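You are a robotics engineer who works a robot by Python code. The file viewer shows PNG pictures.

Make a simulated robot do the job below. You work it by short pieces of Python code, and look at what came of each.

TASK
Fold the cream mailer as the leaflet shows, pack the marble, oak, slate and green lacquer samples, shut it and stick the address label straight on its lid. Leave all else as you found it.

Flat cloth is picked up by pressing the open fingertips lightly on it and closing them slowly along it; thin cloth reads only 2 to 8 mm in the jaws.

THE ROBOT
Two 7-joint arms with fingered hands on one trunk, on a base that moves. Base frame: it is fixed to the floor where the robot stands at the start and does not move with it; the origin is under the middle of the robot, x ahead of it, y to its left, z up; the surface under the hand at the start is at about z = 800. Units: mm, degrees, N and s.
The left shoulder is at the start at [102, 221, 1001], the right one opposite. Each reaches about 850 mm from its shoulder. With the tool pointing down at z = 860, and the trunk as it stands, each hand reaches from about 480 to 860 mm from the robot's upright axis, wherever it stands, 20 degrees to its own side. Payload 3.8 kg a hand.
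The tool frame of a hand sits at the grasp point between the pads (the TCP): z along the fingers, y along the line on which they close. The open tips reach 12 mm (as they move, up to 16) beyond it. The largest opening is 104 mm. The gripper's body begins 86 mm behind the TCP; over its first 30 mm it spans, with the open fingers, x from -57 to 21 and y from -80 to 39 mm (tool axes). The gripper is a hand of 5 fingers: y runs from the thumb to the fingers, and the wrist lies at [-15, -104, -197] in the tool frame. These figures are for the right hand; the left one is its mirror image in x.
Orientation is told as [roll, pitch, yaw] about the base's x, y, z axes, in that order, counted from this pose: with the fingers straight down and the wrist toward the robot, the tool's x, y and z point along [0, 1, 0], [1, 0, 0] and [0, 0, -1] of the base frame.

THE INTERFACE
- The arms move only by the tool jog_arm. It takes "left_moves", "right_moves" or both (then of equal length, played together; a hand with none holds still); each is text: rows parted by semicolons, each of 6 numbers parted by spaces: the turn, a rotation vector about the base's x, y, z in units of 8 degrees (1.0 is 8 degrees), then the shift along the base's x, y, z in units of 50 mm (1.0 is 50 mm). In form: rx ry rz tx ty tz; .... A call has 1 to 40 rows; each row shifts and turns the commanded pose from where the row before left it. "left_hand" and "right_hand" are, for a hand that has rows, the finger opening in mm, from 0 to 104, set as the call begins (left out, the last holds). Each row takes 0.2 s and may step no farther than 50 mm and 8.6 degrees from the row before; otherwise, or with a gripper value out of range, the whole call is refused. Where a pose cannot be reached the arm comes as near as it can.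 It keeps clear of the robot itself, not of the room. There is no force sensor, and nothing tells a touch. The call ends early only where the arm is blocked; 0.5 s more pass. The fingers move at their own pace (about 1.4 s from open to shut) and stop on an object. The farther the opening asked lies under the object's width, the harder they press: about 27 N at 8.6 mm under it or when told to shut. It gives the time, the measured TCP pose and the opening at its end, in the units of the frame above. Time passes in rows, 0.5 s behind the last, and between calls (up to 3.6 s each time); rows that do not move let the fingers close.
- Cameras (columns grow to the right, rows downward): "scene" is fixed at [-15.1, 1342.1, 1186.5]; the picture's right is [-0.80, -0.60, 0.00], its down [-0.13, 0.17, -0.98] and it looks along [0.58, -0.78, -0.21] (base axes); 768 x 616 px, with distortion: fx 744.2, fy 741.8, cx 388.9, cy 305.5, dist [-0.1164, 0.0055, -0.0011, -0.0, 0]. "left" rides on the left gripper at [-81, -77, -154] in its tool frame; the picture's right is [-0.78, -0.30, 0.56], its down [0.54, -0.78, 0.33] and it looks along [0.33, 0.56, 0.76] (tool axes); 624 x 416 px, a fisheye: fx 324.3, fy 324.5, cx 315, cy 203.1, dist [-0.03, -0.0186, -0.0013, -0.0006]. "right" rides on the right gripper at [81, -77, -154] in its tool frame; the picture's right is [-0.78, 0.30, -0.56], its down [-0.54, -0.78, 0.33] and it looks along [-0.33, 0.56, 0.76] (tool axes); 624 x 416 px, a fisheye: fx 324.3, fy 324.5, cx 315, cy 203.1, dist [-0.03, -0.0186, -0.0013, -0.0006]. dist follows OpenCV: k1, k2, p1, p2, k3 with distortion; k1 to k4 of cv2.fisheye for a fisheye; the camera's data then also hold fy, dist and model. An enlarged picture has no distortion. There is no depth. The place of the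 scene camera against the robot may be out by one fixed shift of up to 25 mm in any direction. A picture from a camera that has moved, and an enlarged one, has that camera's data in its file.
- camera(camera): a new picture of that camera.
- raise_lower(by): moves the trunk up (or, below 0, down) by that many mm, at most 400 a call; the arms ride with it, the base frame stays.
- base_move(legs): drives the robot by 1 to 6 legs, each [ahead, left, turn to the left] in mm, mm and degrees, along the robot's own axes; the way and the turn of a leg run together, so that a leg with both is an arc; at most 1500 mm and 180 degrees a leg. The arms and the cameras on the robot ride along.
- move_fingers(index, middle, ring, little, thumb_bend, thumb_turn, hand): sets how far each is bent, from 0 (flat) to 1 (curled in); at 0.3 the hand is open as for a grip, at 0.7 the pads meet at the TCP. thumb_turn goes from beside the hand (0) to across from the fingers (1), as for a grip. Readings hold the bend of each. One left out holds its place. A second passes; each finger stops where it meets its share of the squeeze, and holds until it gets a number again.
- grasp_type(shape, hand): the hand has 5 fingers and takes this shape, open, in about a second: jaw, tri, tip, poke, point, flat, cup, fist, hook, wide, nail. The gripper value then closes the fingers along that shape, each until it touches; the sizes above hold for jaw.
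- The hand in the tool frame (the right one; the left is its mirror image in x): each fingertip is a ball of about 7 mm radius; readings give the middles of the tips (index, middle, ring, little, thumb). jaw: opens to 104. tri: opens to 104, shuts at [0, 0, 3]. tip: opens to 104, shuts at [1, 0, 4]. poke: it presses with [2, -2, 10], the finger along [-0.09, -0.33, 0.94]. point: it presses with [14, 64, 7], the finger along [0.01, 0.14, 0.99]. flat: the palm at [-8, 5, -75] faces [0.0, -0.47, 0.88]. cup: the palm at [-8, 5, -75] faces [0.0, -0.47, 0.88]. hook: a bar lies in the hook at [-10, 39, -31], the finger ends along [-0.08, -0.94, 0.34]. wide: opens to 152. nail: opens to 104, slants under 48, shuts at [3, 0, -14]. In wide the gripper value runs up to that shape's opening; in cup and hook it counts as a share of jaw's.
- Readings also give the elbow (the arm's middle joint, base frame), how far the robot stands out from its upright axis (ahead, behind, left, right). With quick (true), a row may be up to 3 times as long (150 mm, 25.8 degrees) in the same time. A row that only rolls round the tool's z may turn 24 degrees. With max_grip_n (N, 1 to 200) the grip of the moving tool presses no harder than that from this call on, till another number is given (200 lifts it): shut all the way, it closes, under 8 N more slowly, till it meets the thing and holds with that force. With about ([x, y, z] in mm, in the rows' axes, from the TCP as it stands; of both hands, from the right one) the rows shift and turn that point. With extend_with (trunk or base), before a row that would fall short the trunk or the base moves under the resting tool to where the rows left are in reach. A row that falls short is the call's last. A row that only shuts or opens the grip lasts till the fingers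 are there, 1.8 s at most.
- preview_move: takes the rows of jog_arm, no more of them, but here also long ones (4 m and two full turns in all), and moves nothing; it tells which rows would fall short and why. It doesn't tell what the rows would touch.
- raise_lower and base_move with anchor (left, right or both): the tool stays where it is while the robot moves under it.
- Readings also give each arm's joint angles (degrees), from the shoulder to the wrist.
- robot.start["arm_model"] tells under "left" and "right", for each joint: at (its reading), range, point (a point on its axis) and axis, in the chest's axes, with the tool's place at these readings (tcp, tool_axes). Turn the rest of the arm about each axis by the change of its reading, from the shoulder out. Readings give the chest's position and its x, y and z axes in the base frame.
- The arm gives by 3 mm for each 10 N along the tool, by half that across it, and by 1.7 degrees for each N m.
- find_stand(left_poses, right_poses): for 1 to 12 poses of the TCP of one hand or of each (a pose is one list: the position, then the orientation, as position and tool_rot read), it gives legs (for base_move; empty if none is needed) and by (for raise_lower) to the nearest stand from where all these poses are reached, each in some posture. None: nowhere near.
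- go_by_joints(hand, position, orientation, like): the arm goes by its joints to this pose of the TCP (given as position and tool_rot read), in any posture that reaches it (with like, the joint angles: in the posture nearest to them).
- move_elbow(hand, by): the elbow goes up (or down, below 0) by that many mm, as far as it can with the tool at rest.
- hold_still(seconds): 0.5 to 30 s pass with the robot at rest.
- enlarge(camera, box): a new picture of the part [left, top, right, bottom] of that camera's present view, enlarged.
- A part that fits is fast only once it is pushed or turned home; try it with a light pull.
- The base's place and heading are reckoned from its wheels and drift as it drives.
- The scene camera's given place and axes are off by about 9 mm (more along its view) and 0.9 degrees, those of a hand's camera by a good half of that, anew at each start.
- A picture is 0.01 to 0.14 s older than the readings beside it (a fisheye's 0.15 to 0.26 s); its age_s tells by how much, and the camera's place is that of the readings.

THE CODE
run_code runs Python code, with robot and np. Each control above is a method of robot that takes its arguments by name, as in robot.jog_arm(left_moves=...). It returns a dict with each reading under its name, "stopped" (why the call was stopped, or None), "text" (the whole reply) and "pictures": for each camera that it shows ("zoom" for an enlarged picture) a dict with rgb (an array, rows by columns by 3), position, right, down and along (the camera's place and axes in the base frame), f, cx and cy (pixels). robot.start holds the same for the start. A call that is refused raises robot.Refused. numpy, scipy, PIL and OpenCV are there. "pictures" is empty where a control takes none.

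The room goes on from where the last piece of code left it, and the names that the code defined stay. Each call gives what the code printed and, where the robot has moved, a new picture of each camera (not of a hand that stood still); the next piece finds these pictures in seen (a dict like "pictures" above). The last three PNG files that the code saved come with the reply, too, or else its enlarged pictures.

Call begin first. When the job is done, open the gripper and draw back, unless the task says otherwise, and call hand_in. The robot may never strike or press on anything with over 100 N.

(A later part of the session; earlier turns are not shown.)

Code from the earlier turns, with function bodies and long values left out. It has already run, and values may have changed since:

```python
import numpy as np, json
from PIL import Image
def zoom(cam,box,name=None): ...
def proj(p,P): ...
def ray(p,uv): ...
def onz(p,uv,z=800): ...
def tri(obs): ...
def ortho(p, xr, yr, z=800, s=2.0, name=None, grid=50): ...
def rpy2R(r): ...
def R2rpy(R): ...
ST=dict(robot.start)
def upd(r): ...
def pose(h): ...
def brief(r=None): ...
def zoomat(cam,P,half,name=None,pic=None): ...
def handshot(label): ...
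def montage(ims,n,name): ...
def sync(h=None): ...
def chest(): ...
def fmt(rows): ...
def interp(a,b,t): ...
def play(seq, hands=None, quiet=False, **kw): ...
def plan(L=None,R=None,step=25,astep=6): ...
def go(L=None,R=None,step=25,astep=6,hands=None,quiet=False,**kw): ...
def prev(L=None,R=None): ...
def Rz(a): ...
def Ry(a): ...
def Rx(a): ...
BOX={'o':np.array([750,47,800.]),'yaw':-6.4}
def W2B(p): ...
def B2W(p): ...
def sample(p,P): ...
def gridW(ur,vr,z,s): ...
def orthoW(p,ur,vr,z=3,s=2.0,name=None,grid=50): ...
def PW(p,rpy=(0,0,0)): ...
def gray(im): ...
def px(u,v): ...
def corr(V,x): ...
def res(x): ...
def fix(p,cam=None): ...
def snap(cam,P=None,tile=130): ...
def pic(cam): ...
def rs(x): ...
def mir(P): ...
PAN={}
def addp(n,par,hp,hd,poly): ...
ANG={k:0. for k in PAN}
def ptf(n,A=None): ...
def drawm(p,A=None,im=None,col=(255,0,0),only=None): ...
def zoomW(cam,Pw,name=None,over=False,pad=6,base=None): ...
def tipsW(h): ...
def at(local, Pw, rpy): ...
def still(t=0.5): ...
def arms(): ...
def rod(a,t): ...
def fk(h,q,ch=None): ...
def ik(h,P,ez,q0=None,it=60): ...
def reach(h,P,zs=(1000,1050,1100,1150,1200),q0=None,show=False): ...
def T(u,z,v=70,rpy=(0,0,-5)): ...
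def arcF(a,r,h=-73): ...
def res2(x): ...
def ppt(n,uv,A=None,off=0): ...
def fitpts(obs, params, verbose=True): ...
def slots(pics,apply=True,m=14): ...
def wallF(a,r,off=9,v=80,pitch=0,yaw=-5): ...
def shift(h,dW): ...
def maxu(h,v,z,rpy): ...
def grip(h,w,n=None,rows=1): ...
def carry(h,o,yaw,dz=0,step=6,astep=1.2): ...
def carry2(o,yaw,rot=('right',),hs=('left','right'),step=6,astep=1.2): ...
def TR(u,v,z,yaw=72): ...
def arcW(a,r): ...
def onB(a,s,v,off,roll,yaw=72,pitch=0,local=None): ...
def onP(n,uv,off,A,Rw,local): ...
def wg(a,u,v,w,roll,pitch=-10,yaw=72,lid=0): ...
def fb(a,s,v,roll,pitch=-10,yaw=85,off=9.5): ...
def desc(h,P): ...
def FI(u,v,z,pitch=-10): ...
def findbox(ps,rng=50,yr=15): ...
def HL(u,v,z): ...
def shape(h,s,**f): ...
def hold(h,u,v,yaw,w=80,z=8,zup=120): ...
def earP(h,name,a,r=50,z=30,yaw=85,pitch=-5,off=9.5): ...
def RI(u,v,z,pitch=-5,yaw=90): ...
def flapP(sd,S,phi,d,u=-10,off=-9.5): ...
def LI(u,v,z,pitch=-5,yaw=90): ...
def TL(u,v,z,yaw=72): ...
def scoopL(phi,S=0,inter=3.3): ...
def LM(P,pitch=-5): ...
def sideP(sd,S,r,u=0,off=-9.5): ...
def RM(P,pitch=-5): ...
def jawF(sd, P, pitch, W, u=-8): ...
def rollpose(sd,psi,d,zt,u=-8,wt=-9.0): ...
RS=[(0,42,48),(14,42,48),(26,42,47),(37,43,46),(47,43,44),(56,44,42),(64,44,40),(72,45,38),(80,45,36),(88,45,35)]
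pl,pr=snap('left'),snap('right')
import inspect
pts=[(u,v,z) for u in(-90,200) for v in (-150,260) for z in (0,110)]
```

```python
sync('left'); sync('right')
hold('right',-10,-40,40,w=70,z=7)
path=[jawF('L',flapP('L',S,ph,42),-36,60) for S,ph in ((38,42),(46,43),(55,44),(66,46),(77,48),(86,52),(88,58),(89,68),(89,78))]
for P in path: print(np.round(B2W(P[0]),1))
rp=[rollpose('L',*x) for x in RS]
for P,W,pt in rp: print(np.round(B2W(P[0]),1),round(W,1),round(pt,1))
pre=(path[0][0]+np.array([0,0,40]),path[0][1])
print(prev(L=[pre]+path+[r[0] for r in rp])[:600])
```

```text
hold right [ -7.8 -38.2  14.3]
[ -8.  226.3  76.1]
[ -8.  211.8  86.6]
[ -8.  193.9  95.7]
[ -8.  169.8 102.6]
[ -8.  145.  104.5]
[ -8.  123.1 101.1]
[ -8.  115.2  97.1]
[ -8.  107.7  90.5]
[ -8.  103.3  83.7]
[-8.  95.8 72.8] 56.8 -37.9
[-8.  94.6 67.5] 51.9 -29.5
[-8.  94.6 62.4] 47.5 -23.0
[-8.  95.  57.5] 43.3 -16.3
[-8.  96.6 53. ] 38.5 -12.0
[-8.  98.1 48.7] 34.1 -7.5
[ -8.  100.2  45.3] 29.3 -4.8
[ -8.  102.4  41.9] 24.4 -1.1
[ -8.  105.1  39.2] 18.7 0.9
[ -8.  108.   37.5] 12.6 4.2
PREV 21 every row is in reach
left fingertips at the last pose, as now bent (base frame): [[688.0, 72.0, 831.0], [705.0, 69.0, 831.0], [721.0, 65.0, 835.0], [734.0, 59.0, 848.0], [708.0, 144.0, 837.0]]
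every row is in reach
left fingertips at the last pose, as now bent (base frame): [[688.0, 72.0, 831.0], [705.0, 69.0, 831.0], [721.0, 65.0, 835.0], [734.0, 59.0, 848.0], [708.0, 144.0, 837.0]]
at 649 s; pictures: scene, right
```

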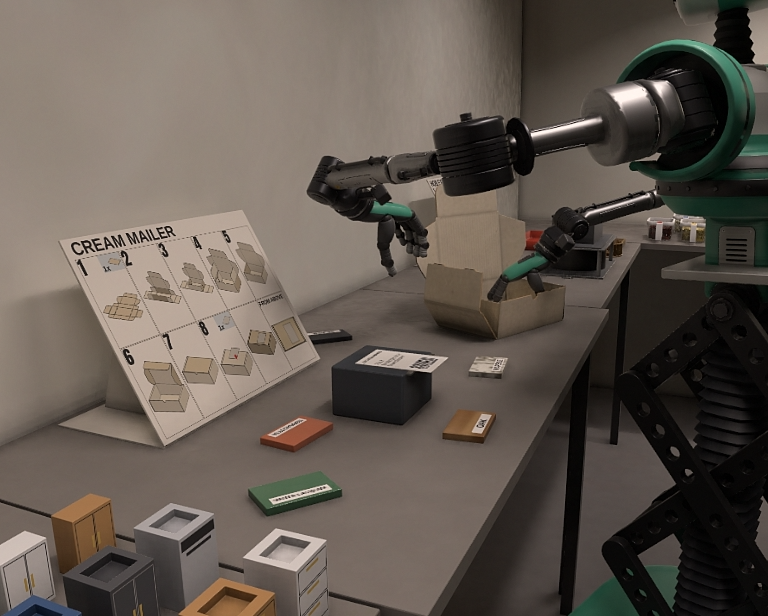

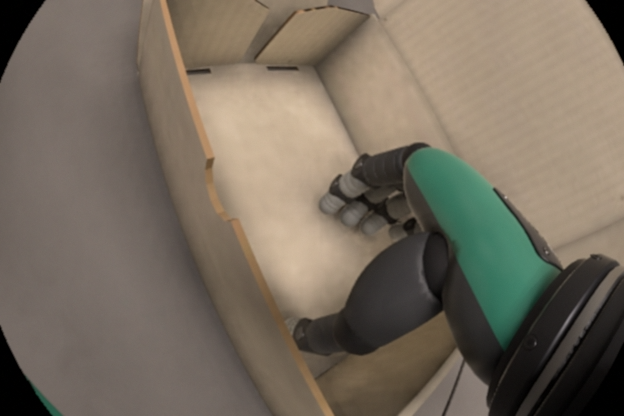

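```python
pre=(path[1][0]+np.array([0,0,45]),path[1][1])
go(L=[pre,path[1]],step=12,astep=4,hands={'left':60},quiet=True); still()
go(L=path[2:6],step=5,astep=3.5); still()
ANG.update(SL=86,pL=26,iL=26)
pts=[(u,v,z) for u in(-90,100) for v in (-120,200) for z in (0,160)]
zoomW('scene',pts,'a.png',over=True)
zoomW('right',[(u,v,z) for u in(-80,80) for v in (30,130) for z in (0,130)],'b.png',over=True)
```

```text
t=657.5 stop=None
 l p=[703.3, 122.3, 901.0] rot=[0.3, -36.4, -101.1] w=59.9 err=[-0.2 -0.4 -0.1] aerr=[-0.4 -0.2 -0. ]
 r p=[672.9, -35.7, 814.8] rot=[-0.3, -0.2, 29.1] w=69.1 err=[2.2 1.4 7.8] aerr=[-0.2 -0.3 -0. ]
at 658 s; pictures: scene, left, a.png, b.png
```

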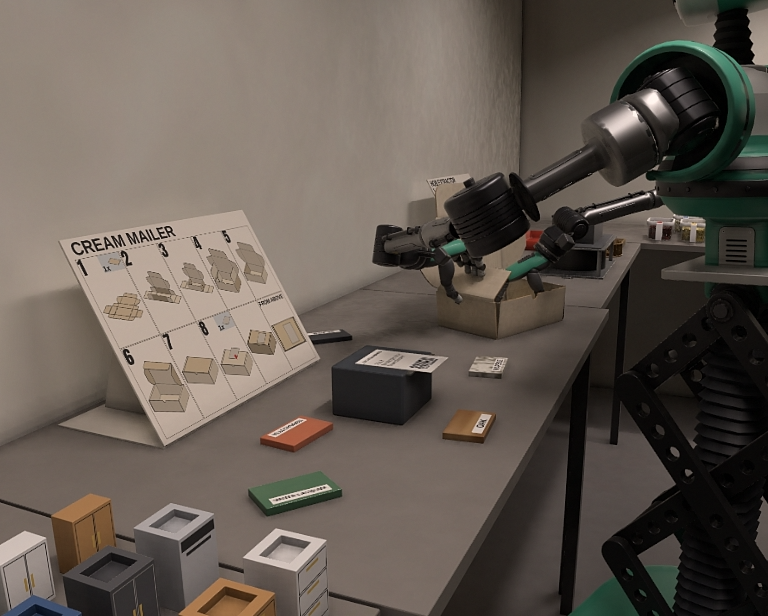

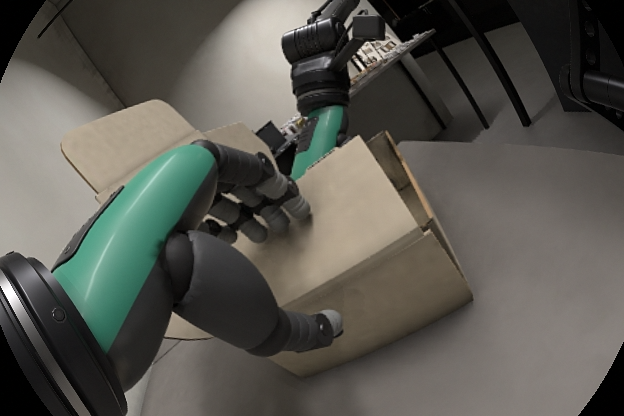

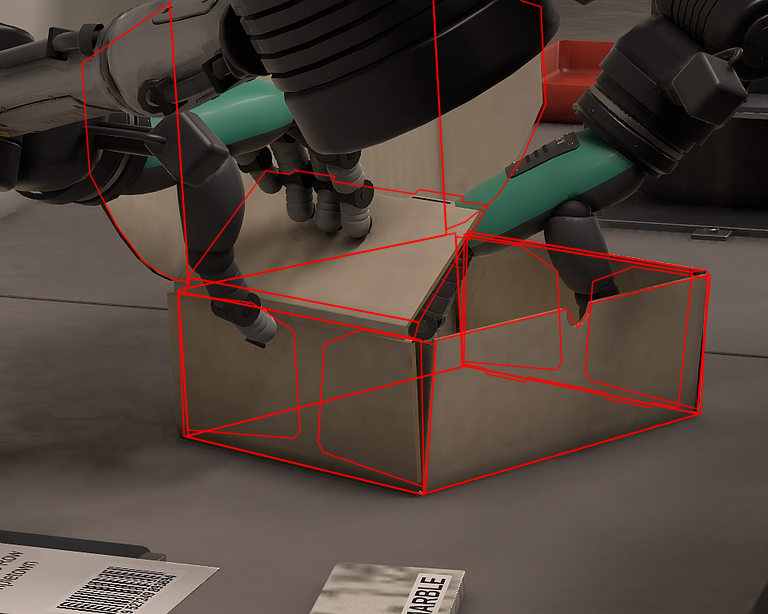

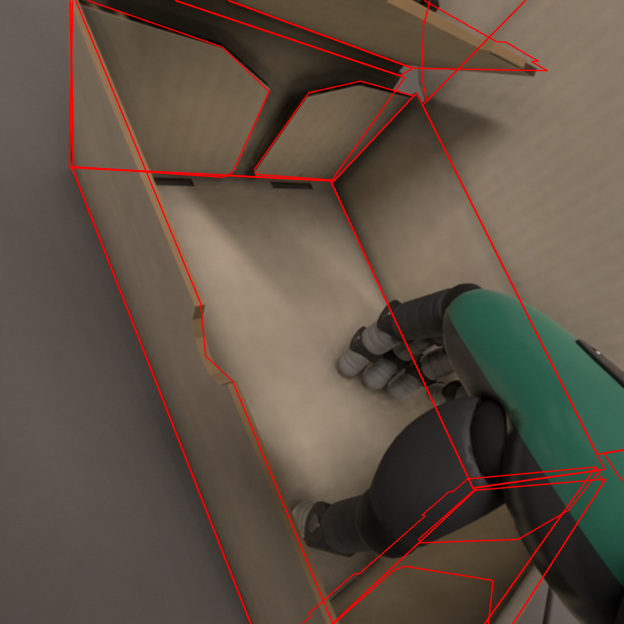

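```python
go(L=path[6:],step=5,astep=3.5,quiet=True)
for x in RS[:5]:
    P,W,pt=rollpose('L',*x); go(L=P,step=5,astep=3.5,hands={'left':float(W)},quiet=True)
brief()
ANG.update(SL=90,pL=68,iL=69)
zoomW('scene',pts,'a.png',over=True)
zoomW('right',[(u,v,z) for u in(-80,80) for v in (30,130) for z in (0,100)],'b.png',over=False)
```

```text
t=664.7 stop=None
 l p=[698.2, 97.2, 854.8] rot=[-0.1, -12.1, -100.9] w=36.5 err=[-0.2  0.6  1.8] aerr=[-0.1  0.1 -0. ]
 r p=[672.8, -35.7, 814.8] rot=[-0.3, -0.1, 29.1] w=69.4 err=[2.1 1.4 7.8] aerr=[-0.2 -0.2 -0. ]
at 665 s; pictures: scene, left, a.png, b.png
```

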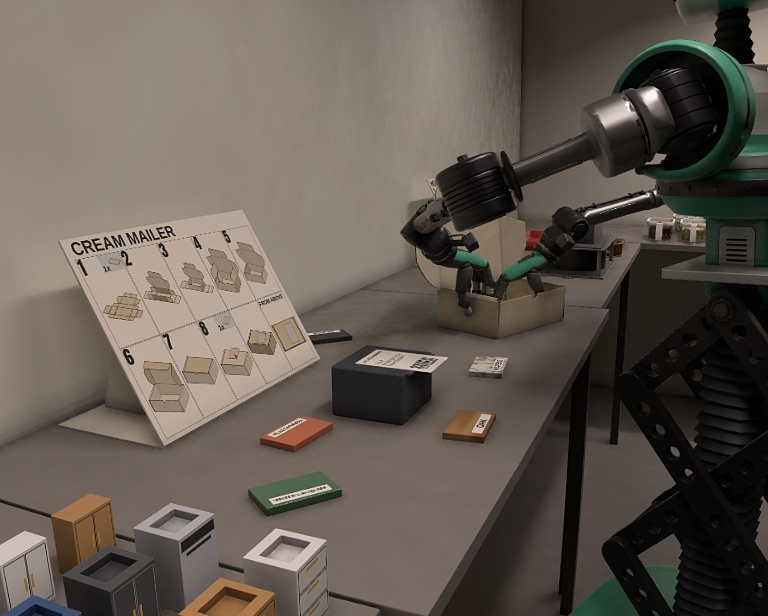

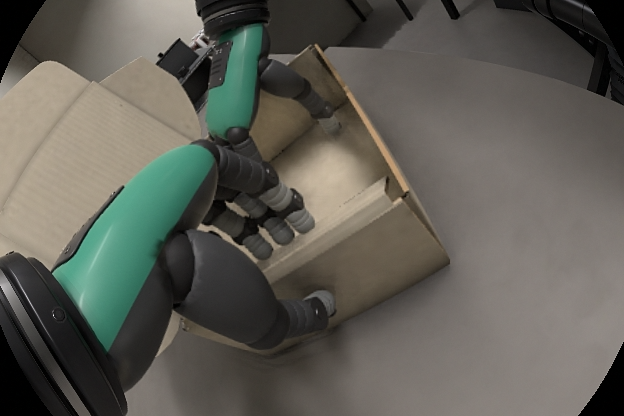

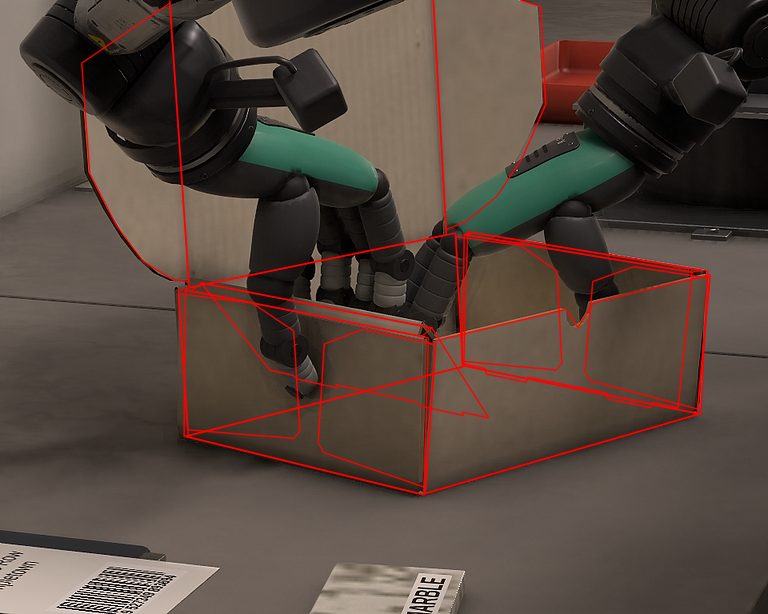

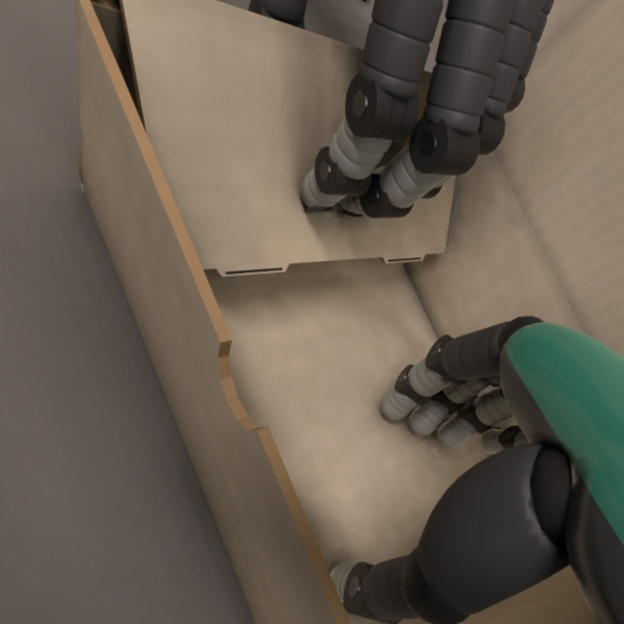

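```python
for x in RS[5:]:
    P,W,pt=rollpose('L',*x); go(L=P,step=5,astep=3.5,hands={'left':float(W)},quiet=True)
brief()
zoomW('right',[(u,v,z) for u in(-80,80) for v in (70,120) for z in (0,30)],'a.png',over=False)
grip('left',8,rows=3); still()
ANG.update(SL=90,pL=90,iL=88)
zoomW('right',[(u,v,z) for u in(-80,80) for v in (70,120) for z in (0,30)],'b.png',over=False)
brief()
```

```text
t=669.0 stop=None
 l p=[699.9, 108.6, 840.8] rot=[0.1, 3.9, -100.7] w=17.4 err=[-0.7  0.8  3.3] aerr=[-0.3 -0.   0.2]
 r p=[672.8, -35.6, 814.8] rot=[-0.3, -0.1, 29.3] w=69.5 err=[2.1 1.5 7.8] aerr=[-0.2 -0.2  0.2]
grip left 14.3 None
t=670.6 stop=None
 l p=[701.1, 110.2, 840.2] rot=[0.1, 3.9, -100.7] w=14.3 err=[0.5 2.4 2.7] aerr=[-0.3 -0.   0.2]
 r p=[672.8, -35.6, 814.8] rot=[-0.4, -0.2, 29.2] w=69.5 err=[2.1 1.5 7.8] aerr=[-0.3 -0.4  0.1]
at 671 s; pictures: scene, left, a.png, b.png
```

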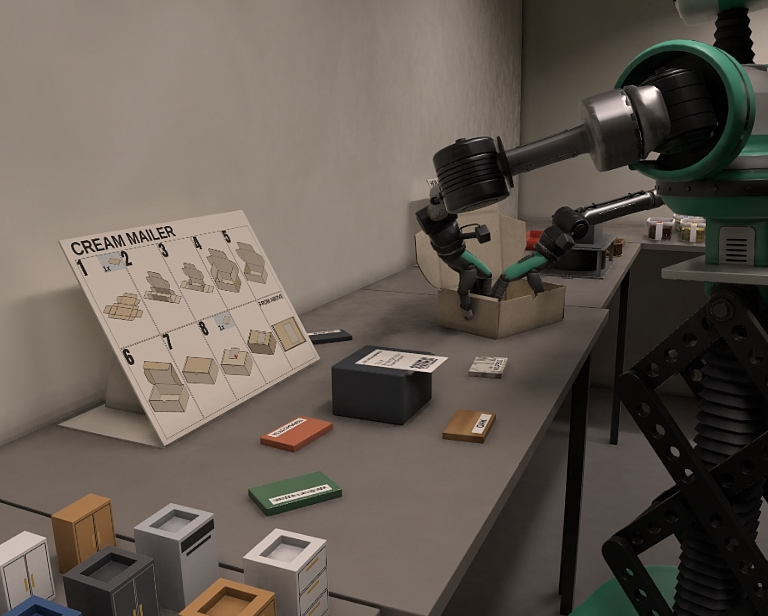

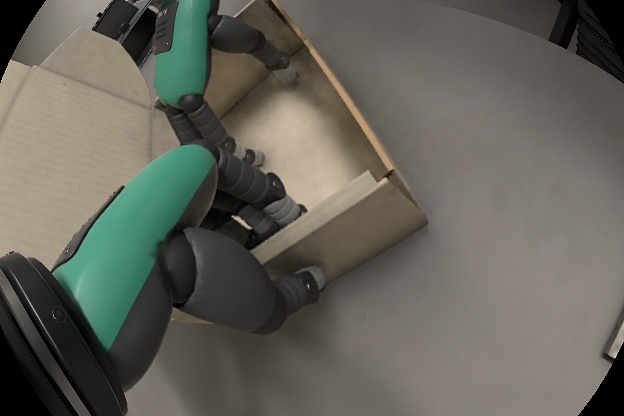

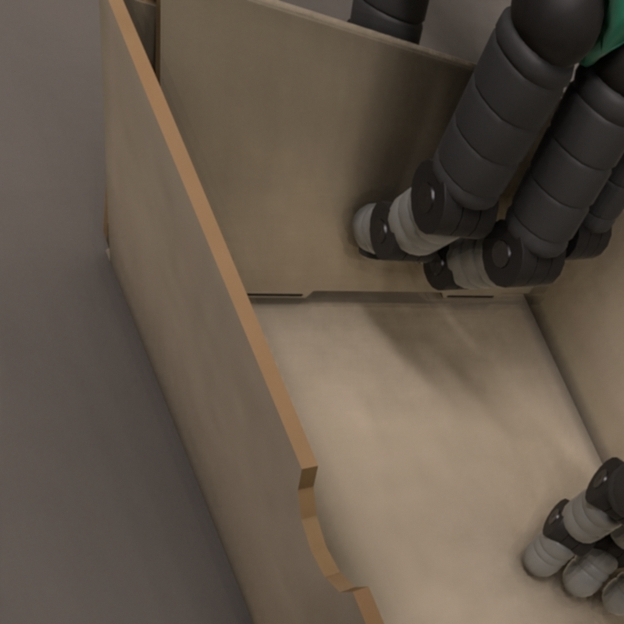

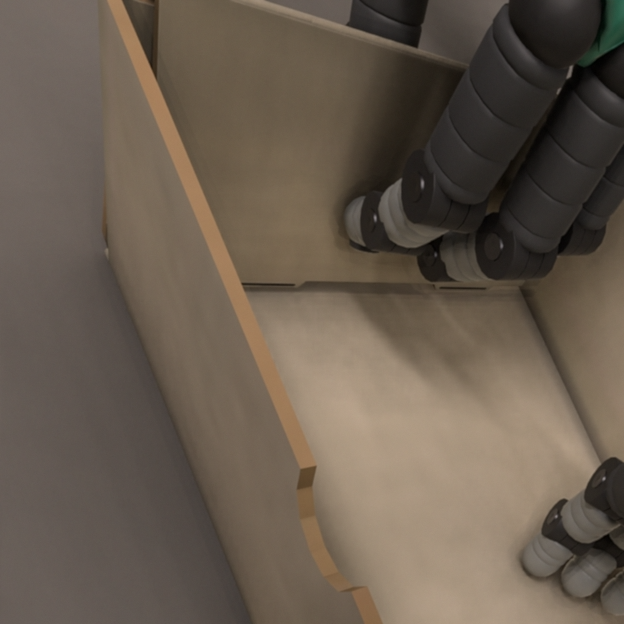

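```python
zoomW('right',[(u,v,z) for u in(-60,60) for v in (95,112) for z in (0,8)],'a.png',over=False)
zoomW('right',[(u,v,z) for u in(-60,60) for v in (95,112) for z in (0,8)],'b.png',over=True)
print(tipsW('left'))
import pprint
for k in ('iL','floor'): print(k,PAN[k])
```

```text
[[-15.01321322  99.68381091  36.45322192]
 [  3.38897586  98.59311168  37.10882271]
 [ 18.18320583  98.61190716  40.44054991]
 [ 33.86836116  97.3250663   51.20205274]
 [ -8.28009957 120.43296793  39.68241121]]
iL {'par': 'pL', 'hp': array([  0. , 197. ,   1.5]), 'hd': array([1., 0., 0.]), 'poly': array([[ 74. , 197. ,   1.5],
       [ 71. , 269. ,   1.5],
       [ 55. , 269. ,   1.5],
       [ 54. , 272. ,   1.5],
       [ 27. , 272. ,   1.5],
       [ 26. , 269. ,   1.5],
       [-26. , 269. ,   1.5],
       [-27. , 272. ,   1.5],
       [-54. , 272. ,   1.5],
       [-55. , 269. ,   1.5],
       [-71. , 269. ,   1.5],
       [-74. , 197. ,   1.5]])}
floor {'par': None, 'hp': array([0. , 0. , 1.5]), 'hd': array([0., 1., 0.]), 'poly': array([[  77. ,  113. ,    1.5],
       [  77. , -113. ,    1.5],
       [ -77. , -113. ,    1.5],
       [ -77. ,  113. ,    1.5]])}
at 671 s; pictures: a.png, b.png
```

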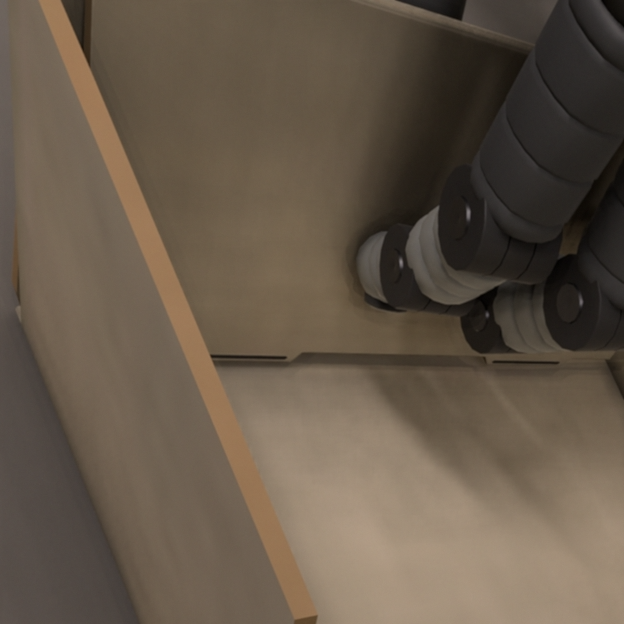

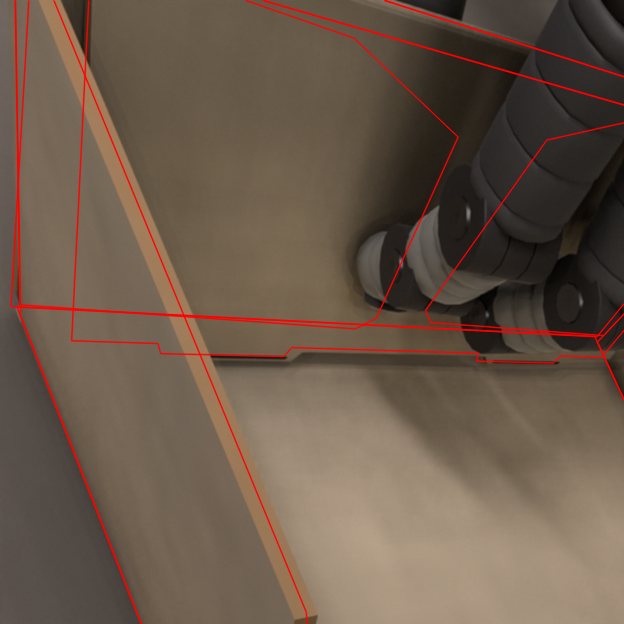

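```python
zoomW('left',[(u,v,z) for u in(-60,60) for v in (-95,-112) for z in (0,8)],'a.png',over=False)
zoomW('right',[(u,v,z) for u in(20,60) for v in (100,110) for z in (0,8)],'b.png',over=False)
zoomW('scene',[(u,v,z) for u in(-90,90) for v in (90,125) for z in (0,90)],'c.png',over=True)
```

```text
at 671 s; pictures: a.png, b.png, c.png
```

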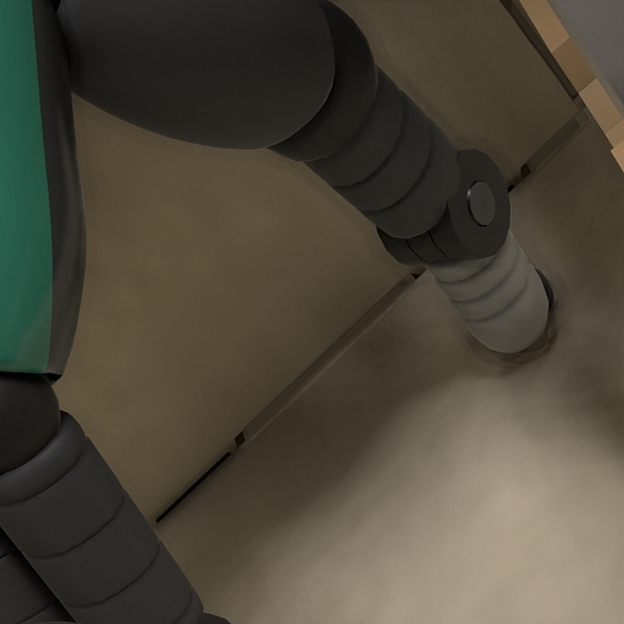

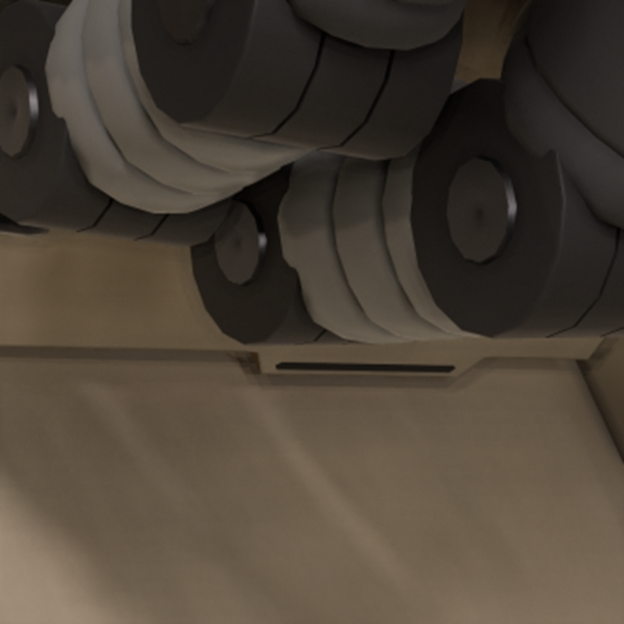

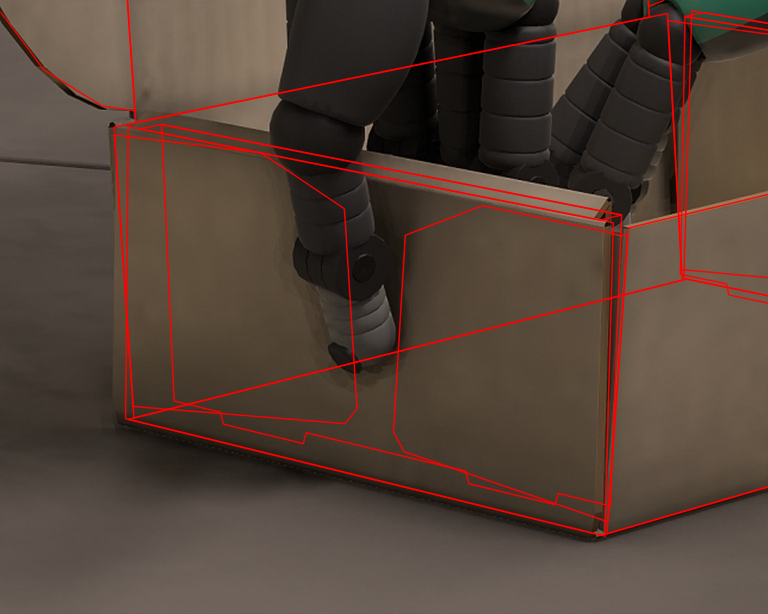

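```python
grip('left',3,rows=4); still()
brief()
zoomW('right',[(u,v,z) for u in(-60,60) for v in (95,112) for z in (0,8)],'a.png',over=False)
zoomW('scene',[(u,v,z) for u in(-90,90) for v in (90,125) for z in (0,90)],'c.png',over=False)
```

```text
grip left 12.0 None
t=672.0 stop=None
 l p=[700.6, 110.8, 840.0] rot=[0.1, 4.0, -100.8] w=11.9 err=[0.  3.  2.5] aerr=[-0.2 -0.1  0.1]
 r p=[672.8, -35.6, 814.8] rot=[-0.4, -0.2, 29.2] w=69.5 err=[2.1 1.5 7.8] aerr=[-0.3 -0.4  0.1]
at 672 s; pictures: scene, a.png, c.png
```

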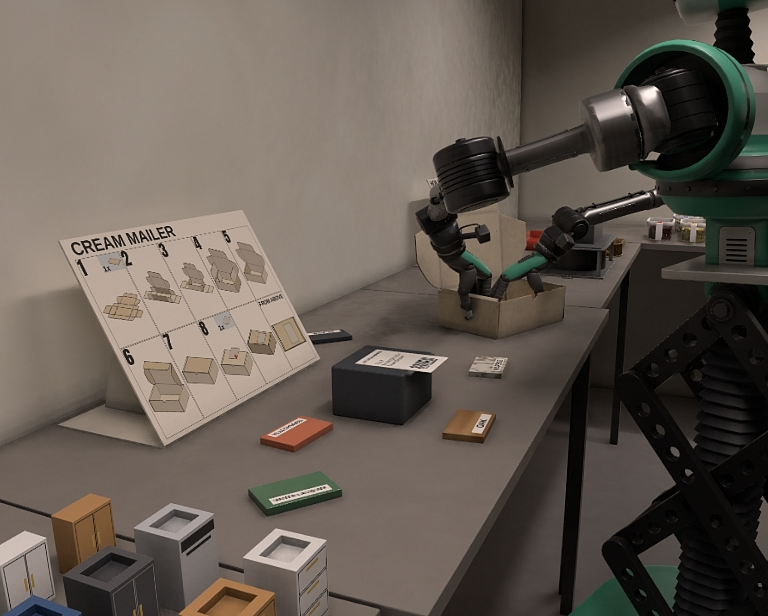

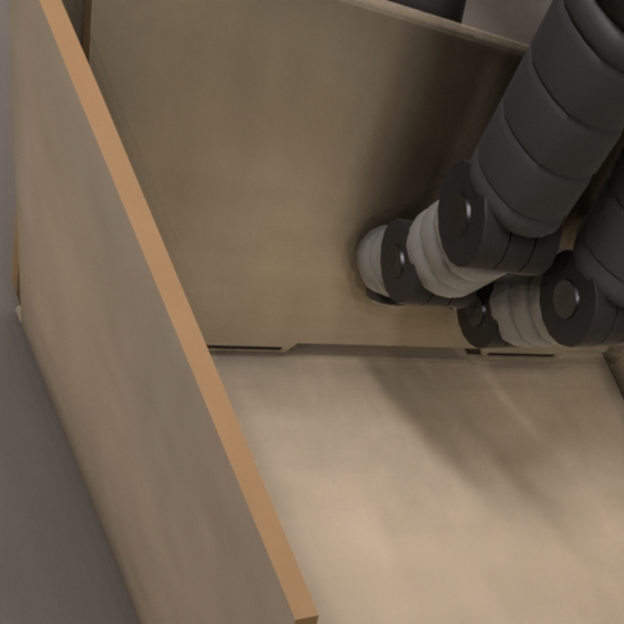

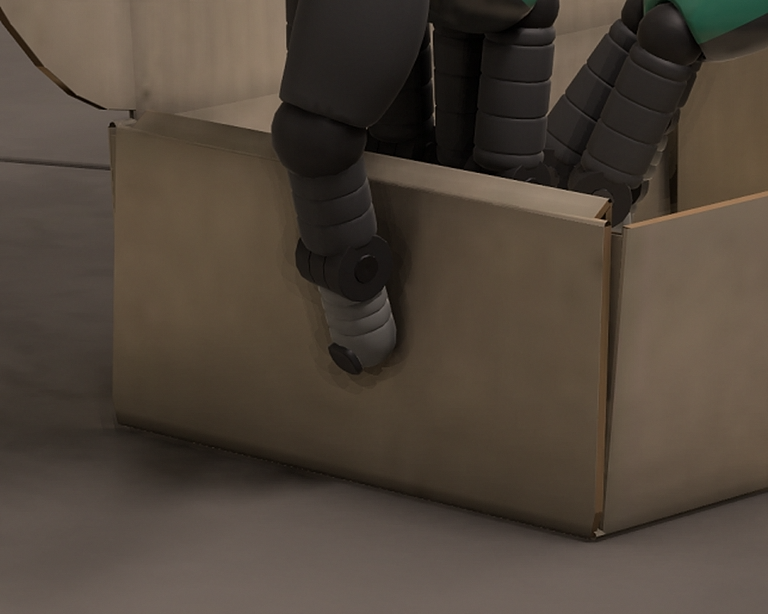

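```python
grip('left',20,rows=3); still()
zoomW('right',[(u,v,z) for u in(-60,60) for v in (95,112) for z in (0,8)],'a.png',over=False)
grip('left',30,rows=3); still()
brief()
zoomW('right',[(u,v,z) for u in(-60,60) for v in (95,112) for z in (0,8)],'b.png',over=False)
zoomW('scene',[(u,v,z) for u in(-90,90) for v in (90,125) for z in (0,90)],'c.png',over=False)
```

```text
grip left 21.5 None
grip left 29.6 None
t=675.7 stop=None
 l p=[698.9, 107.5, 839.2] rot=[0.0, 3.8, -100.9] w=30.8 err=[-1.7 -0.3  1.7] aerr=[-0.4  0.1 -0. ]
 r p=[672.9, -35.7, 814.8] rot=[-0.2, -0.1, 29.2] w=69.5 err=[2.2 1.4 7.8] aerr=[-0.1 -0.2  0.1]
at 676 s; pictures: scene, left, a.png, b.png, c.png
```

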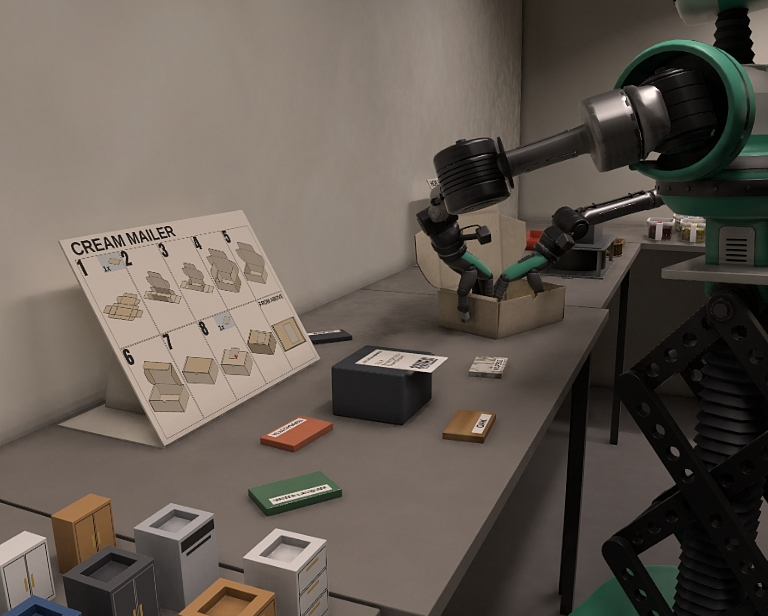

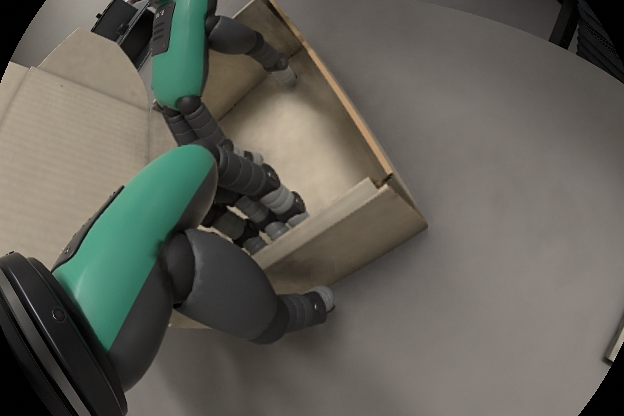

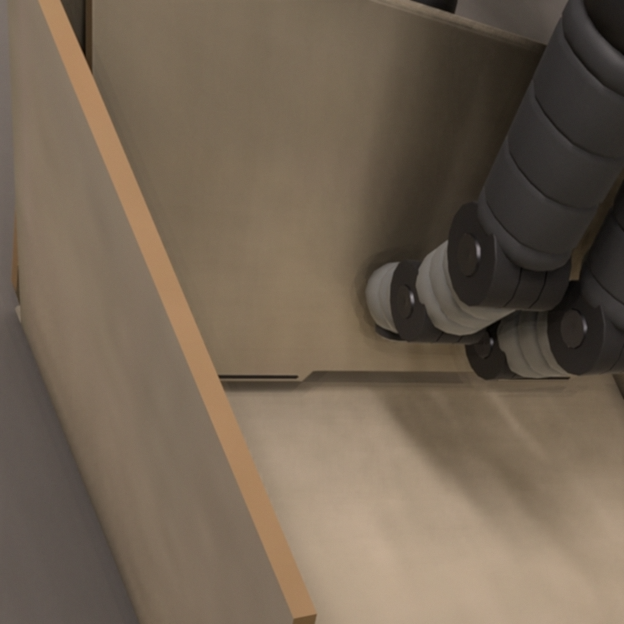

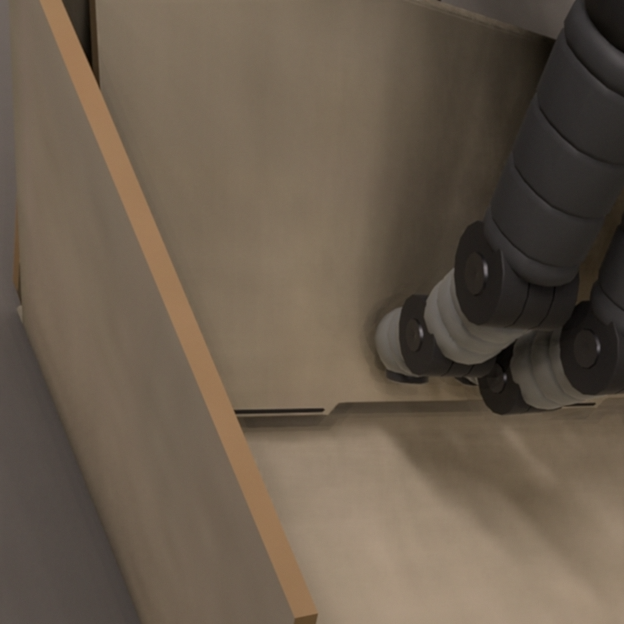

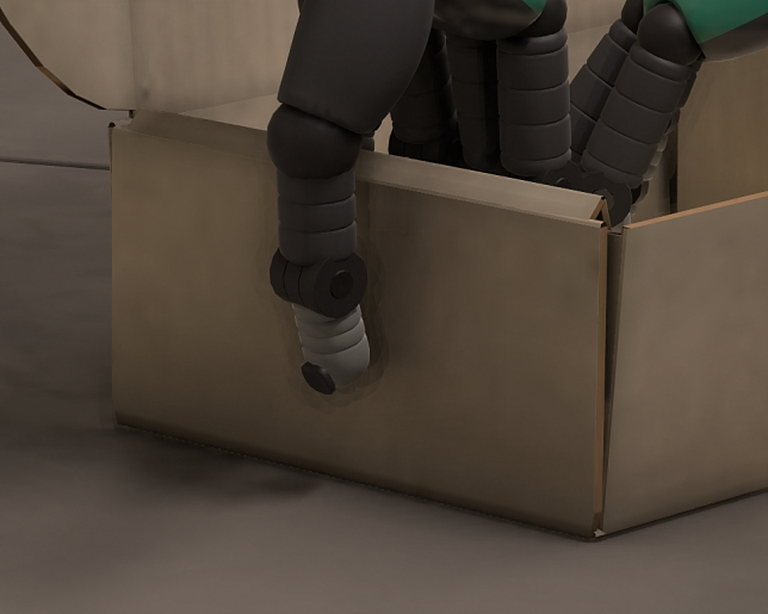

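```python
P,W,pt=rollpose('L',*RS[-1])
grip('left',14,rows=2); grip('left',2,rows=3)
P2=at((0,0,3.5),(-8,108.5,29.5),(0,9,-90)); print(B2W(P[0]),B2W(P2[0]))
go(L=P2,step=1.5,astep=1.5); still()
print(np.round(tipsW('left'),1))
zoomW('right',[(u,v,z) for u in(-60,60) for v in (95,112) for z in (0,8)],'b.png',over=False)
zoomW('scene',[(u,v,z) for u in(-90,90) for v in (90,125) for z in (0,90)],'c.png',over=False)
```

```text
grip left 16.6 None
grip left 12.6 None
[ -8.         107.9624438   37.48121324] [ -8.         107.95247937  32.95690919]
t=679.8 stop=None
 l p=[700.2, 110.4, 835.4] rot=[0.0, 8.9, -101.0] w=12.6 err=[-0.4  2.6  2.4] aerr=[-0.1  0.  -0.1]
 r p=[672.8, -35.6, 814.8] rot=[-0.4, -0.1, 29.1] w=70.4 err=[2.1 1.5 7.8] aerr=[-0.3 -0.3 -0. ]
[[-13.9 101.4  32.1]
 [  1.3  99.7  30.5]
 [ 18.1 100.4  34.1]
 [ 34.8  95.3  44.7]
 [ -9.5 118.6  35.5]]
at 680 s; pictures: scene, left, b.png, c.png
```

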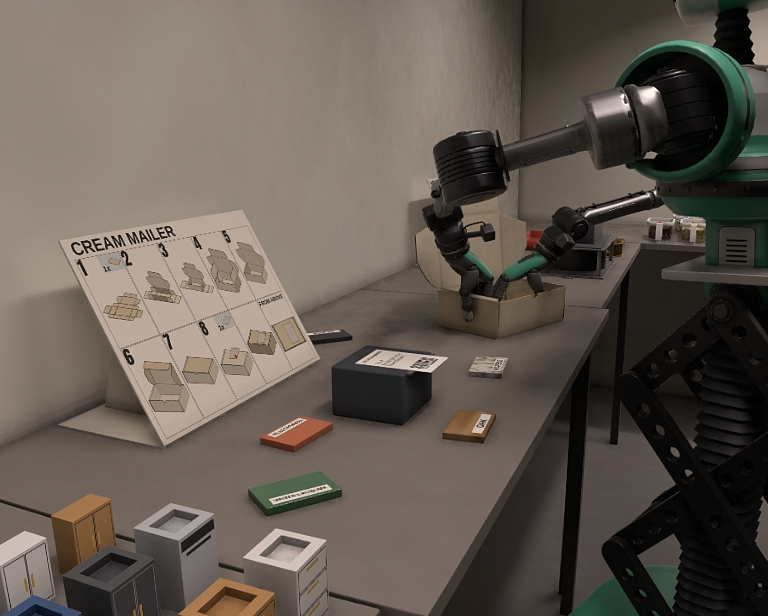

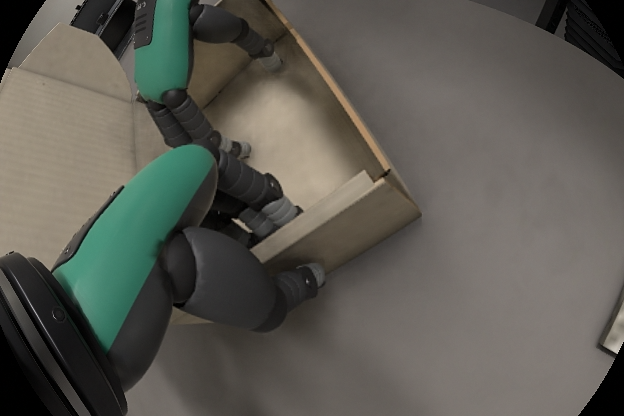

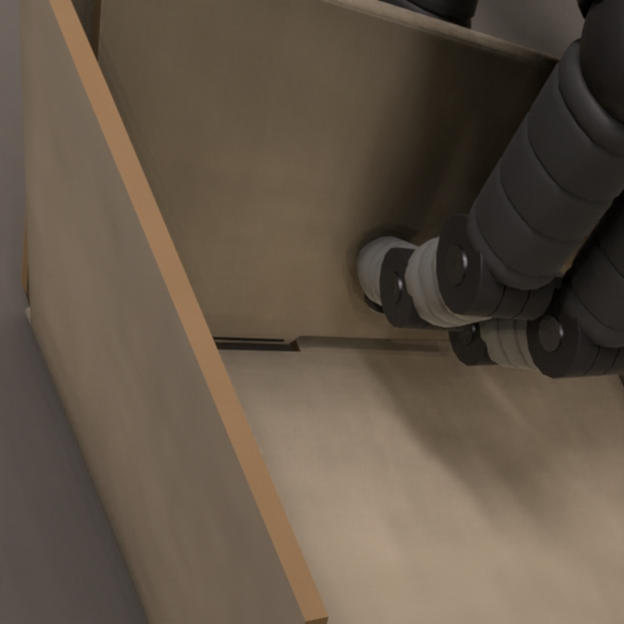

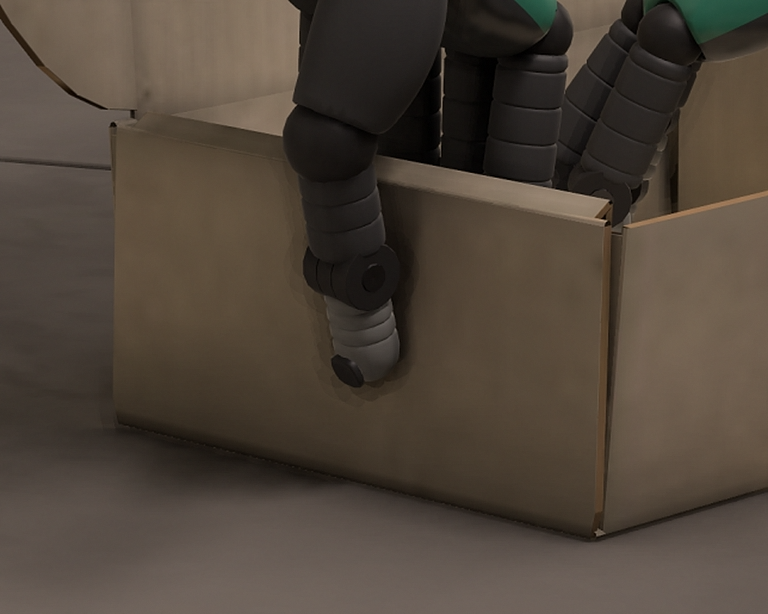

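```python
zoomW('left',[(u,v,z) for u in(-85,-60) for v in (95,120) for z in (60,85)],'a.png',over=False)
zoomW('right',[(u,v,z) for u in(-85,-60) for v in (95,120) for z in (50,85)],'b.png',over=False)
zoomW('scene',[(u,v,z) for u in(-85,-60) for v in (95,120) for z in (60,85)],'c.png',over=False)
for k in ('eFL','eBL','SL','pL'): print(k,PAN[k])
```

```text
eFL {'par': 'F', 'hp': array([  0. , 111. ,   1.5]), 'hd': array([1., 0., 0.]), 'poly': array([[ -80. ,  111. ,    1.5],
       [ -80. ,  179. ,    1.5],
       [ -84. ,  183. ,    1.5],
       [-134. ,  183. ,    1.5],
       [-147. ,  158. ,    1.5],
       [-150. ,  111. ,    1.5]])}
eBL {'par': 'B', 'hp': array([  0. , 111. ,   1.5]), 'hd': array([1., 0., 0.]), 'poly': array([[ 80. , 111. ,   1.5],
       [ 80. , 179. ,   1.5],
       [ 84. , 183. ,   1.5],
       [134. , 183. ,   1.5],
       [147. , 158. ,   1.5],
       [150. , 111. ,   1.5]])}
SL {'par': 'floor', 'hp': array([  0. , 113. ,   1.5]), 'hd': array([1., 0., 0.]), 'poly': array([[ 78. , 113. ,   1.5],
       [ 78. , 189. ,   1.5],
       [-78. , 189. ,   1.5],
       [-78. , 113. ,   1.5]])}
pL {'par': 'SL', 'hp': array([  0. , 189. ,   1.5]), 'hd': array([1., 0., 0.]), 'poly': array([[ 74. , 189. ,   1.5],
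       [ 74. , 197. ,   1.5],
       [-74. , 197. ,   1.5],
       [-74. , 189. ,   1.5]])}
at 680 s; pictures: a.png, b.png, c.png
```

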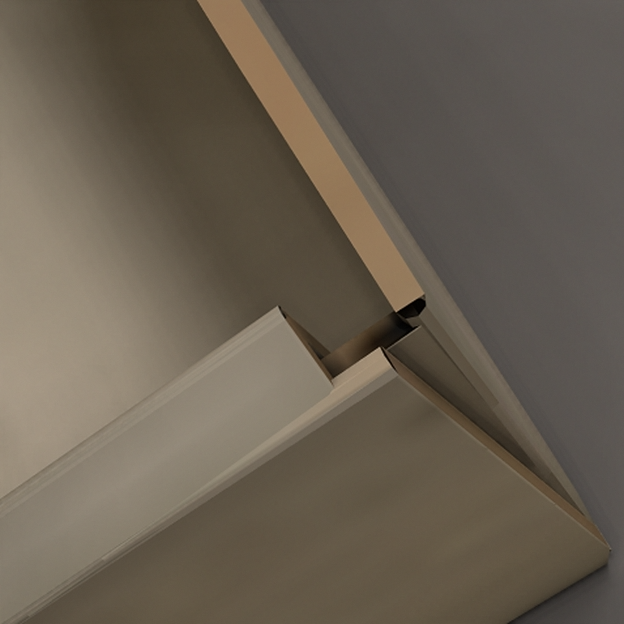

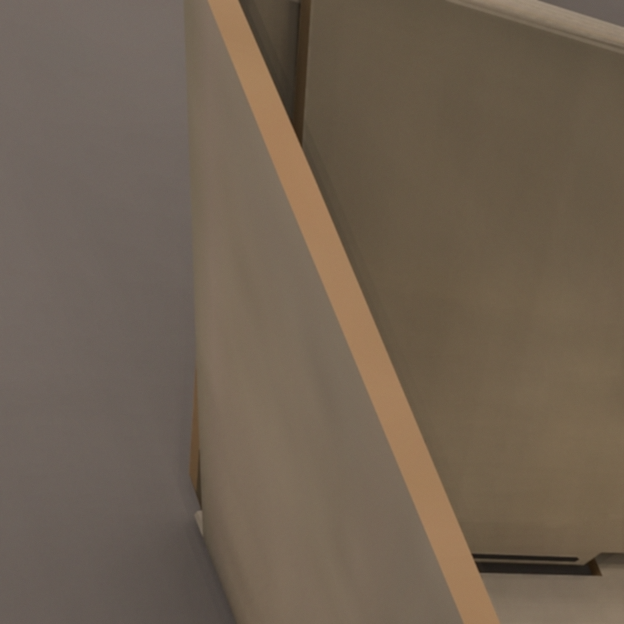

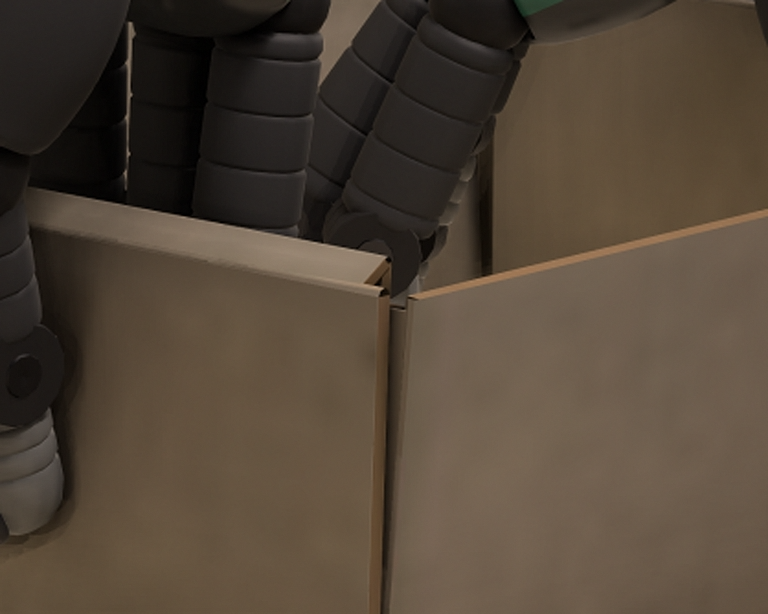

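```python
go(L=at((0,0,3.5),(-8,111,33),(0,6,-90)),step=1.5,astep=1.5,quiet=True); still()
go(R=[PW((-10,-40,30),(0,0,40))],step=5,quiet=True)
go(R=[PW((-35,-30,140),(0,0,40))],step=15,quiet=True); still()
t=shape('right','point')
brief()
from numpy import array
def tipsT(h):
    p,Rm=pose(h); return (np.array(ST[h+'_fingertips']))
print(tipsT('right'))
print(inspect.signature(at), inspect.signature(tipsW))
Pq=at((14,64,7),(-58,107.5,100),(0,-12,45))
print(B2W(Pq[0])); print(prev(R=[Pq,(Pq[0]-[0,0,25],Pq[1])])[:300])
zoomW('scene',[(u,v,z) for u in(-90,90) for v in (90,125) for z in (0,90)],'c.png',over=True)
```

```text
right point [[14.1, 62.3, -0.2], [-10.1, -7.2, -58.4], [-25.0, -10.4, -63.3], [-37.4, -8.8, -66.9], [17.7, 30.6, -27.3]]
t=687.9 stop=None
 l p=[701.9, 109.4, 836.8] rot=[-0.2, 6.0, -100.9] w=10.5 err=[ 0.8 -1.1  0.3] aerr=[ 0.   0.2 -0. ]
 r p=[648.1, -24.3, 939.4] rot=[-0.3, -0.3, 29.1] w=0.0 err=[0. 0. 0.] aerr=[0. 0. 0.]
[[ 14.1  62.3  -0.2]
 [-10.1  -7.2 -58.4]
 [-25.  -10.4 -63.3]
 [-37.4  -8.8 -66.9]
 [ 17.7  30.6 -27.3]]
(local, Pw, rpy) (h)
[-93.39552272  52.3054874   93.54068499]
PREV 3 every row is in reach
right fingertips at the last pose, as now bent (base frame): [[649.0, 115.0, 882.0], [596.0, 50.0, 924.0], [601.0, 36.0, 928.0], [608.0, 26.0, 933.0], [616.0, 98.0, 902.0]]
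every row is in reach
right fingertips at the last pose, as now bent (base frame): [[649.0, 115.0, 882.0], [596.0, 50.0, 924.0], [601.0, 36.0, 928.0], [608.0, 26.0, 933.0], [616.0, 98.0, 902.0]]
at 688 s; pictures: scene, right, left, c.png
```

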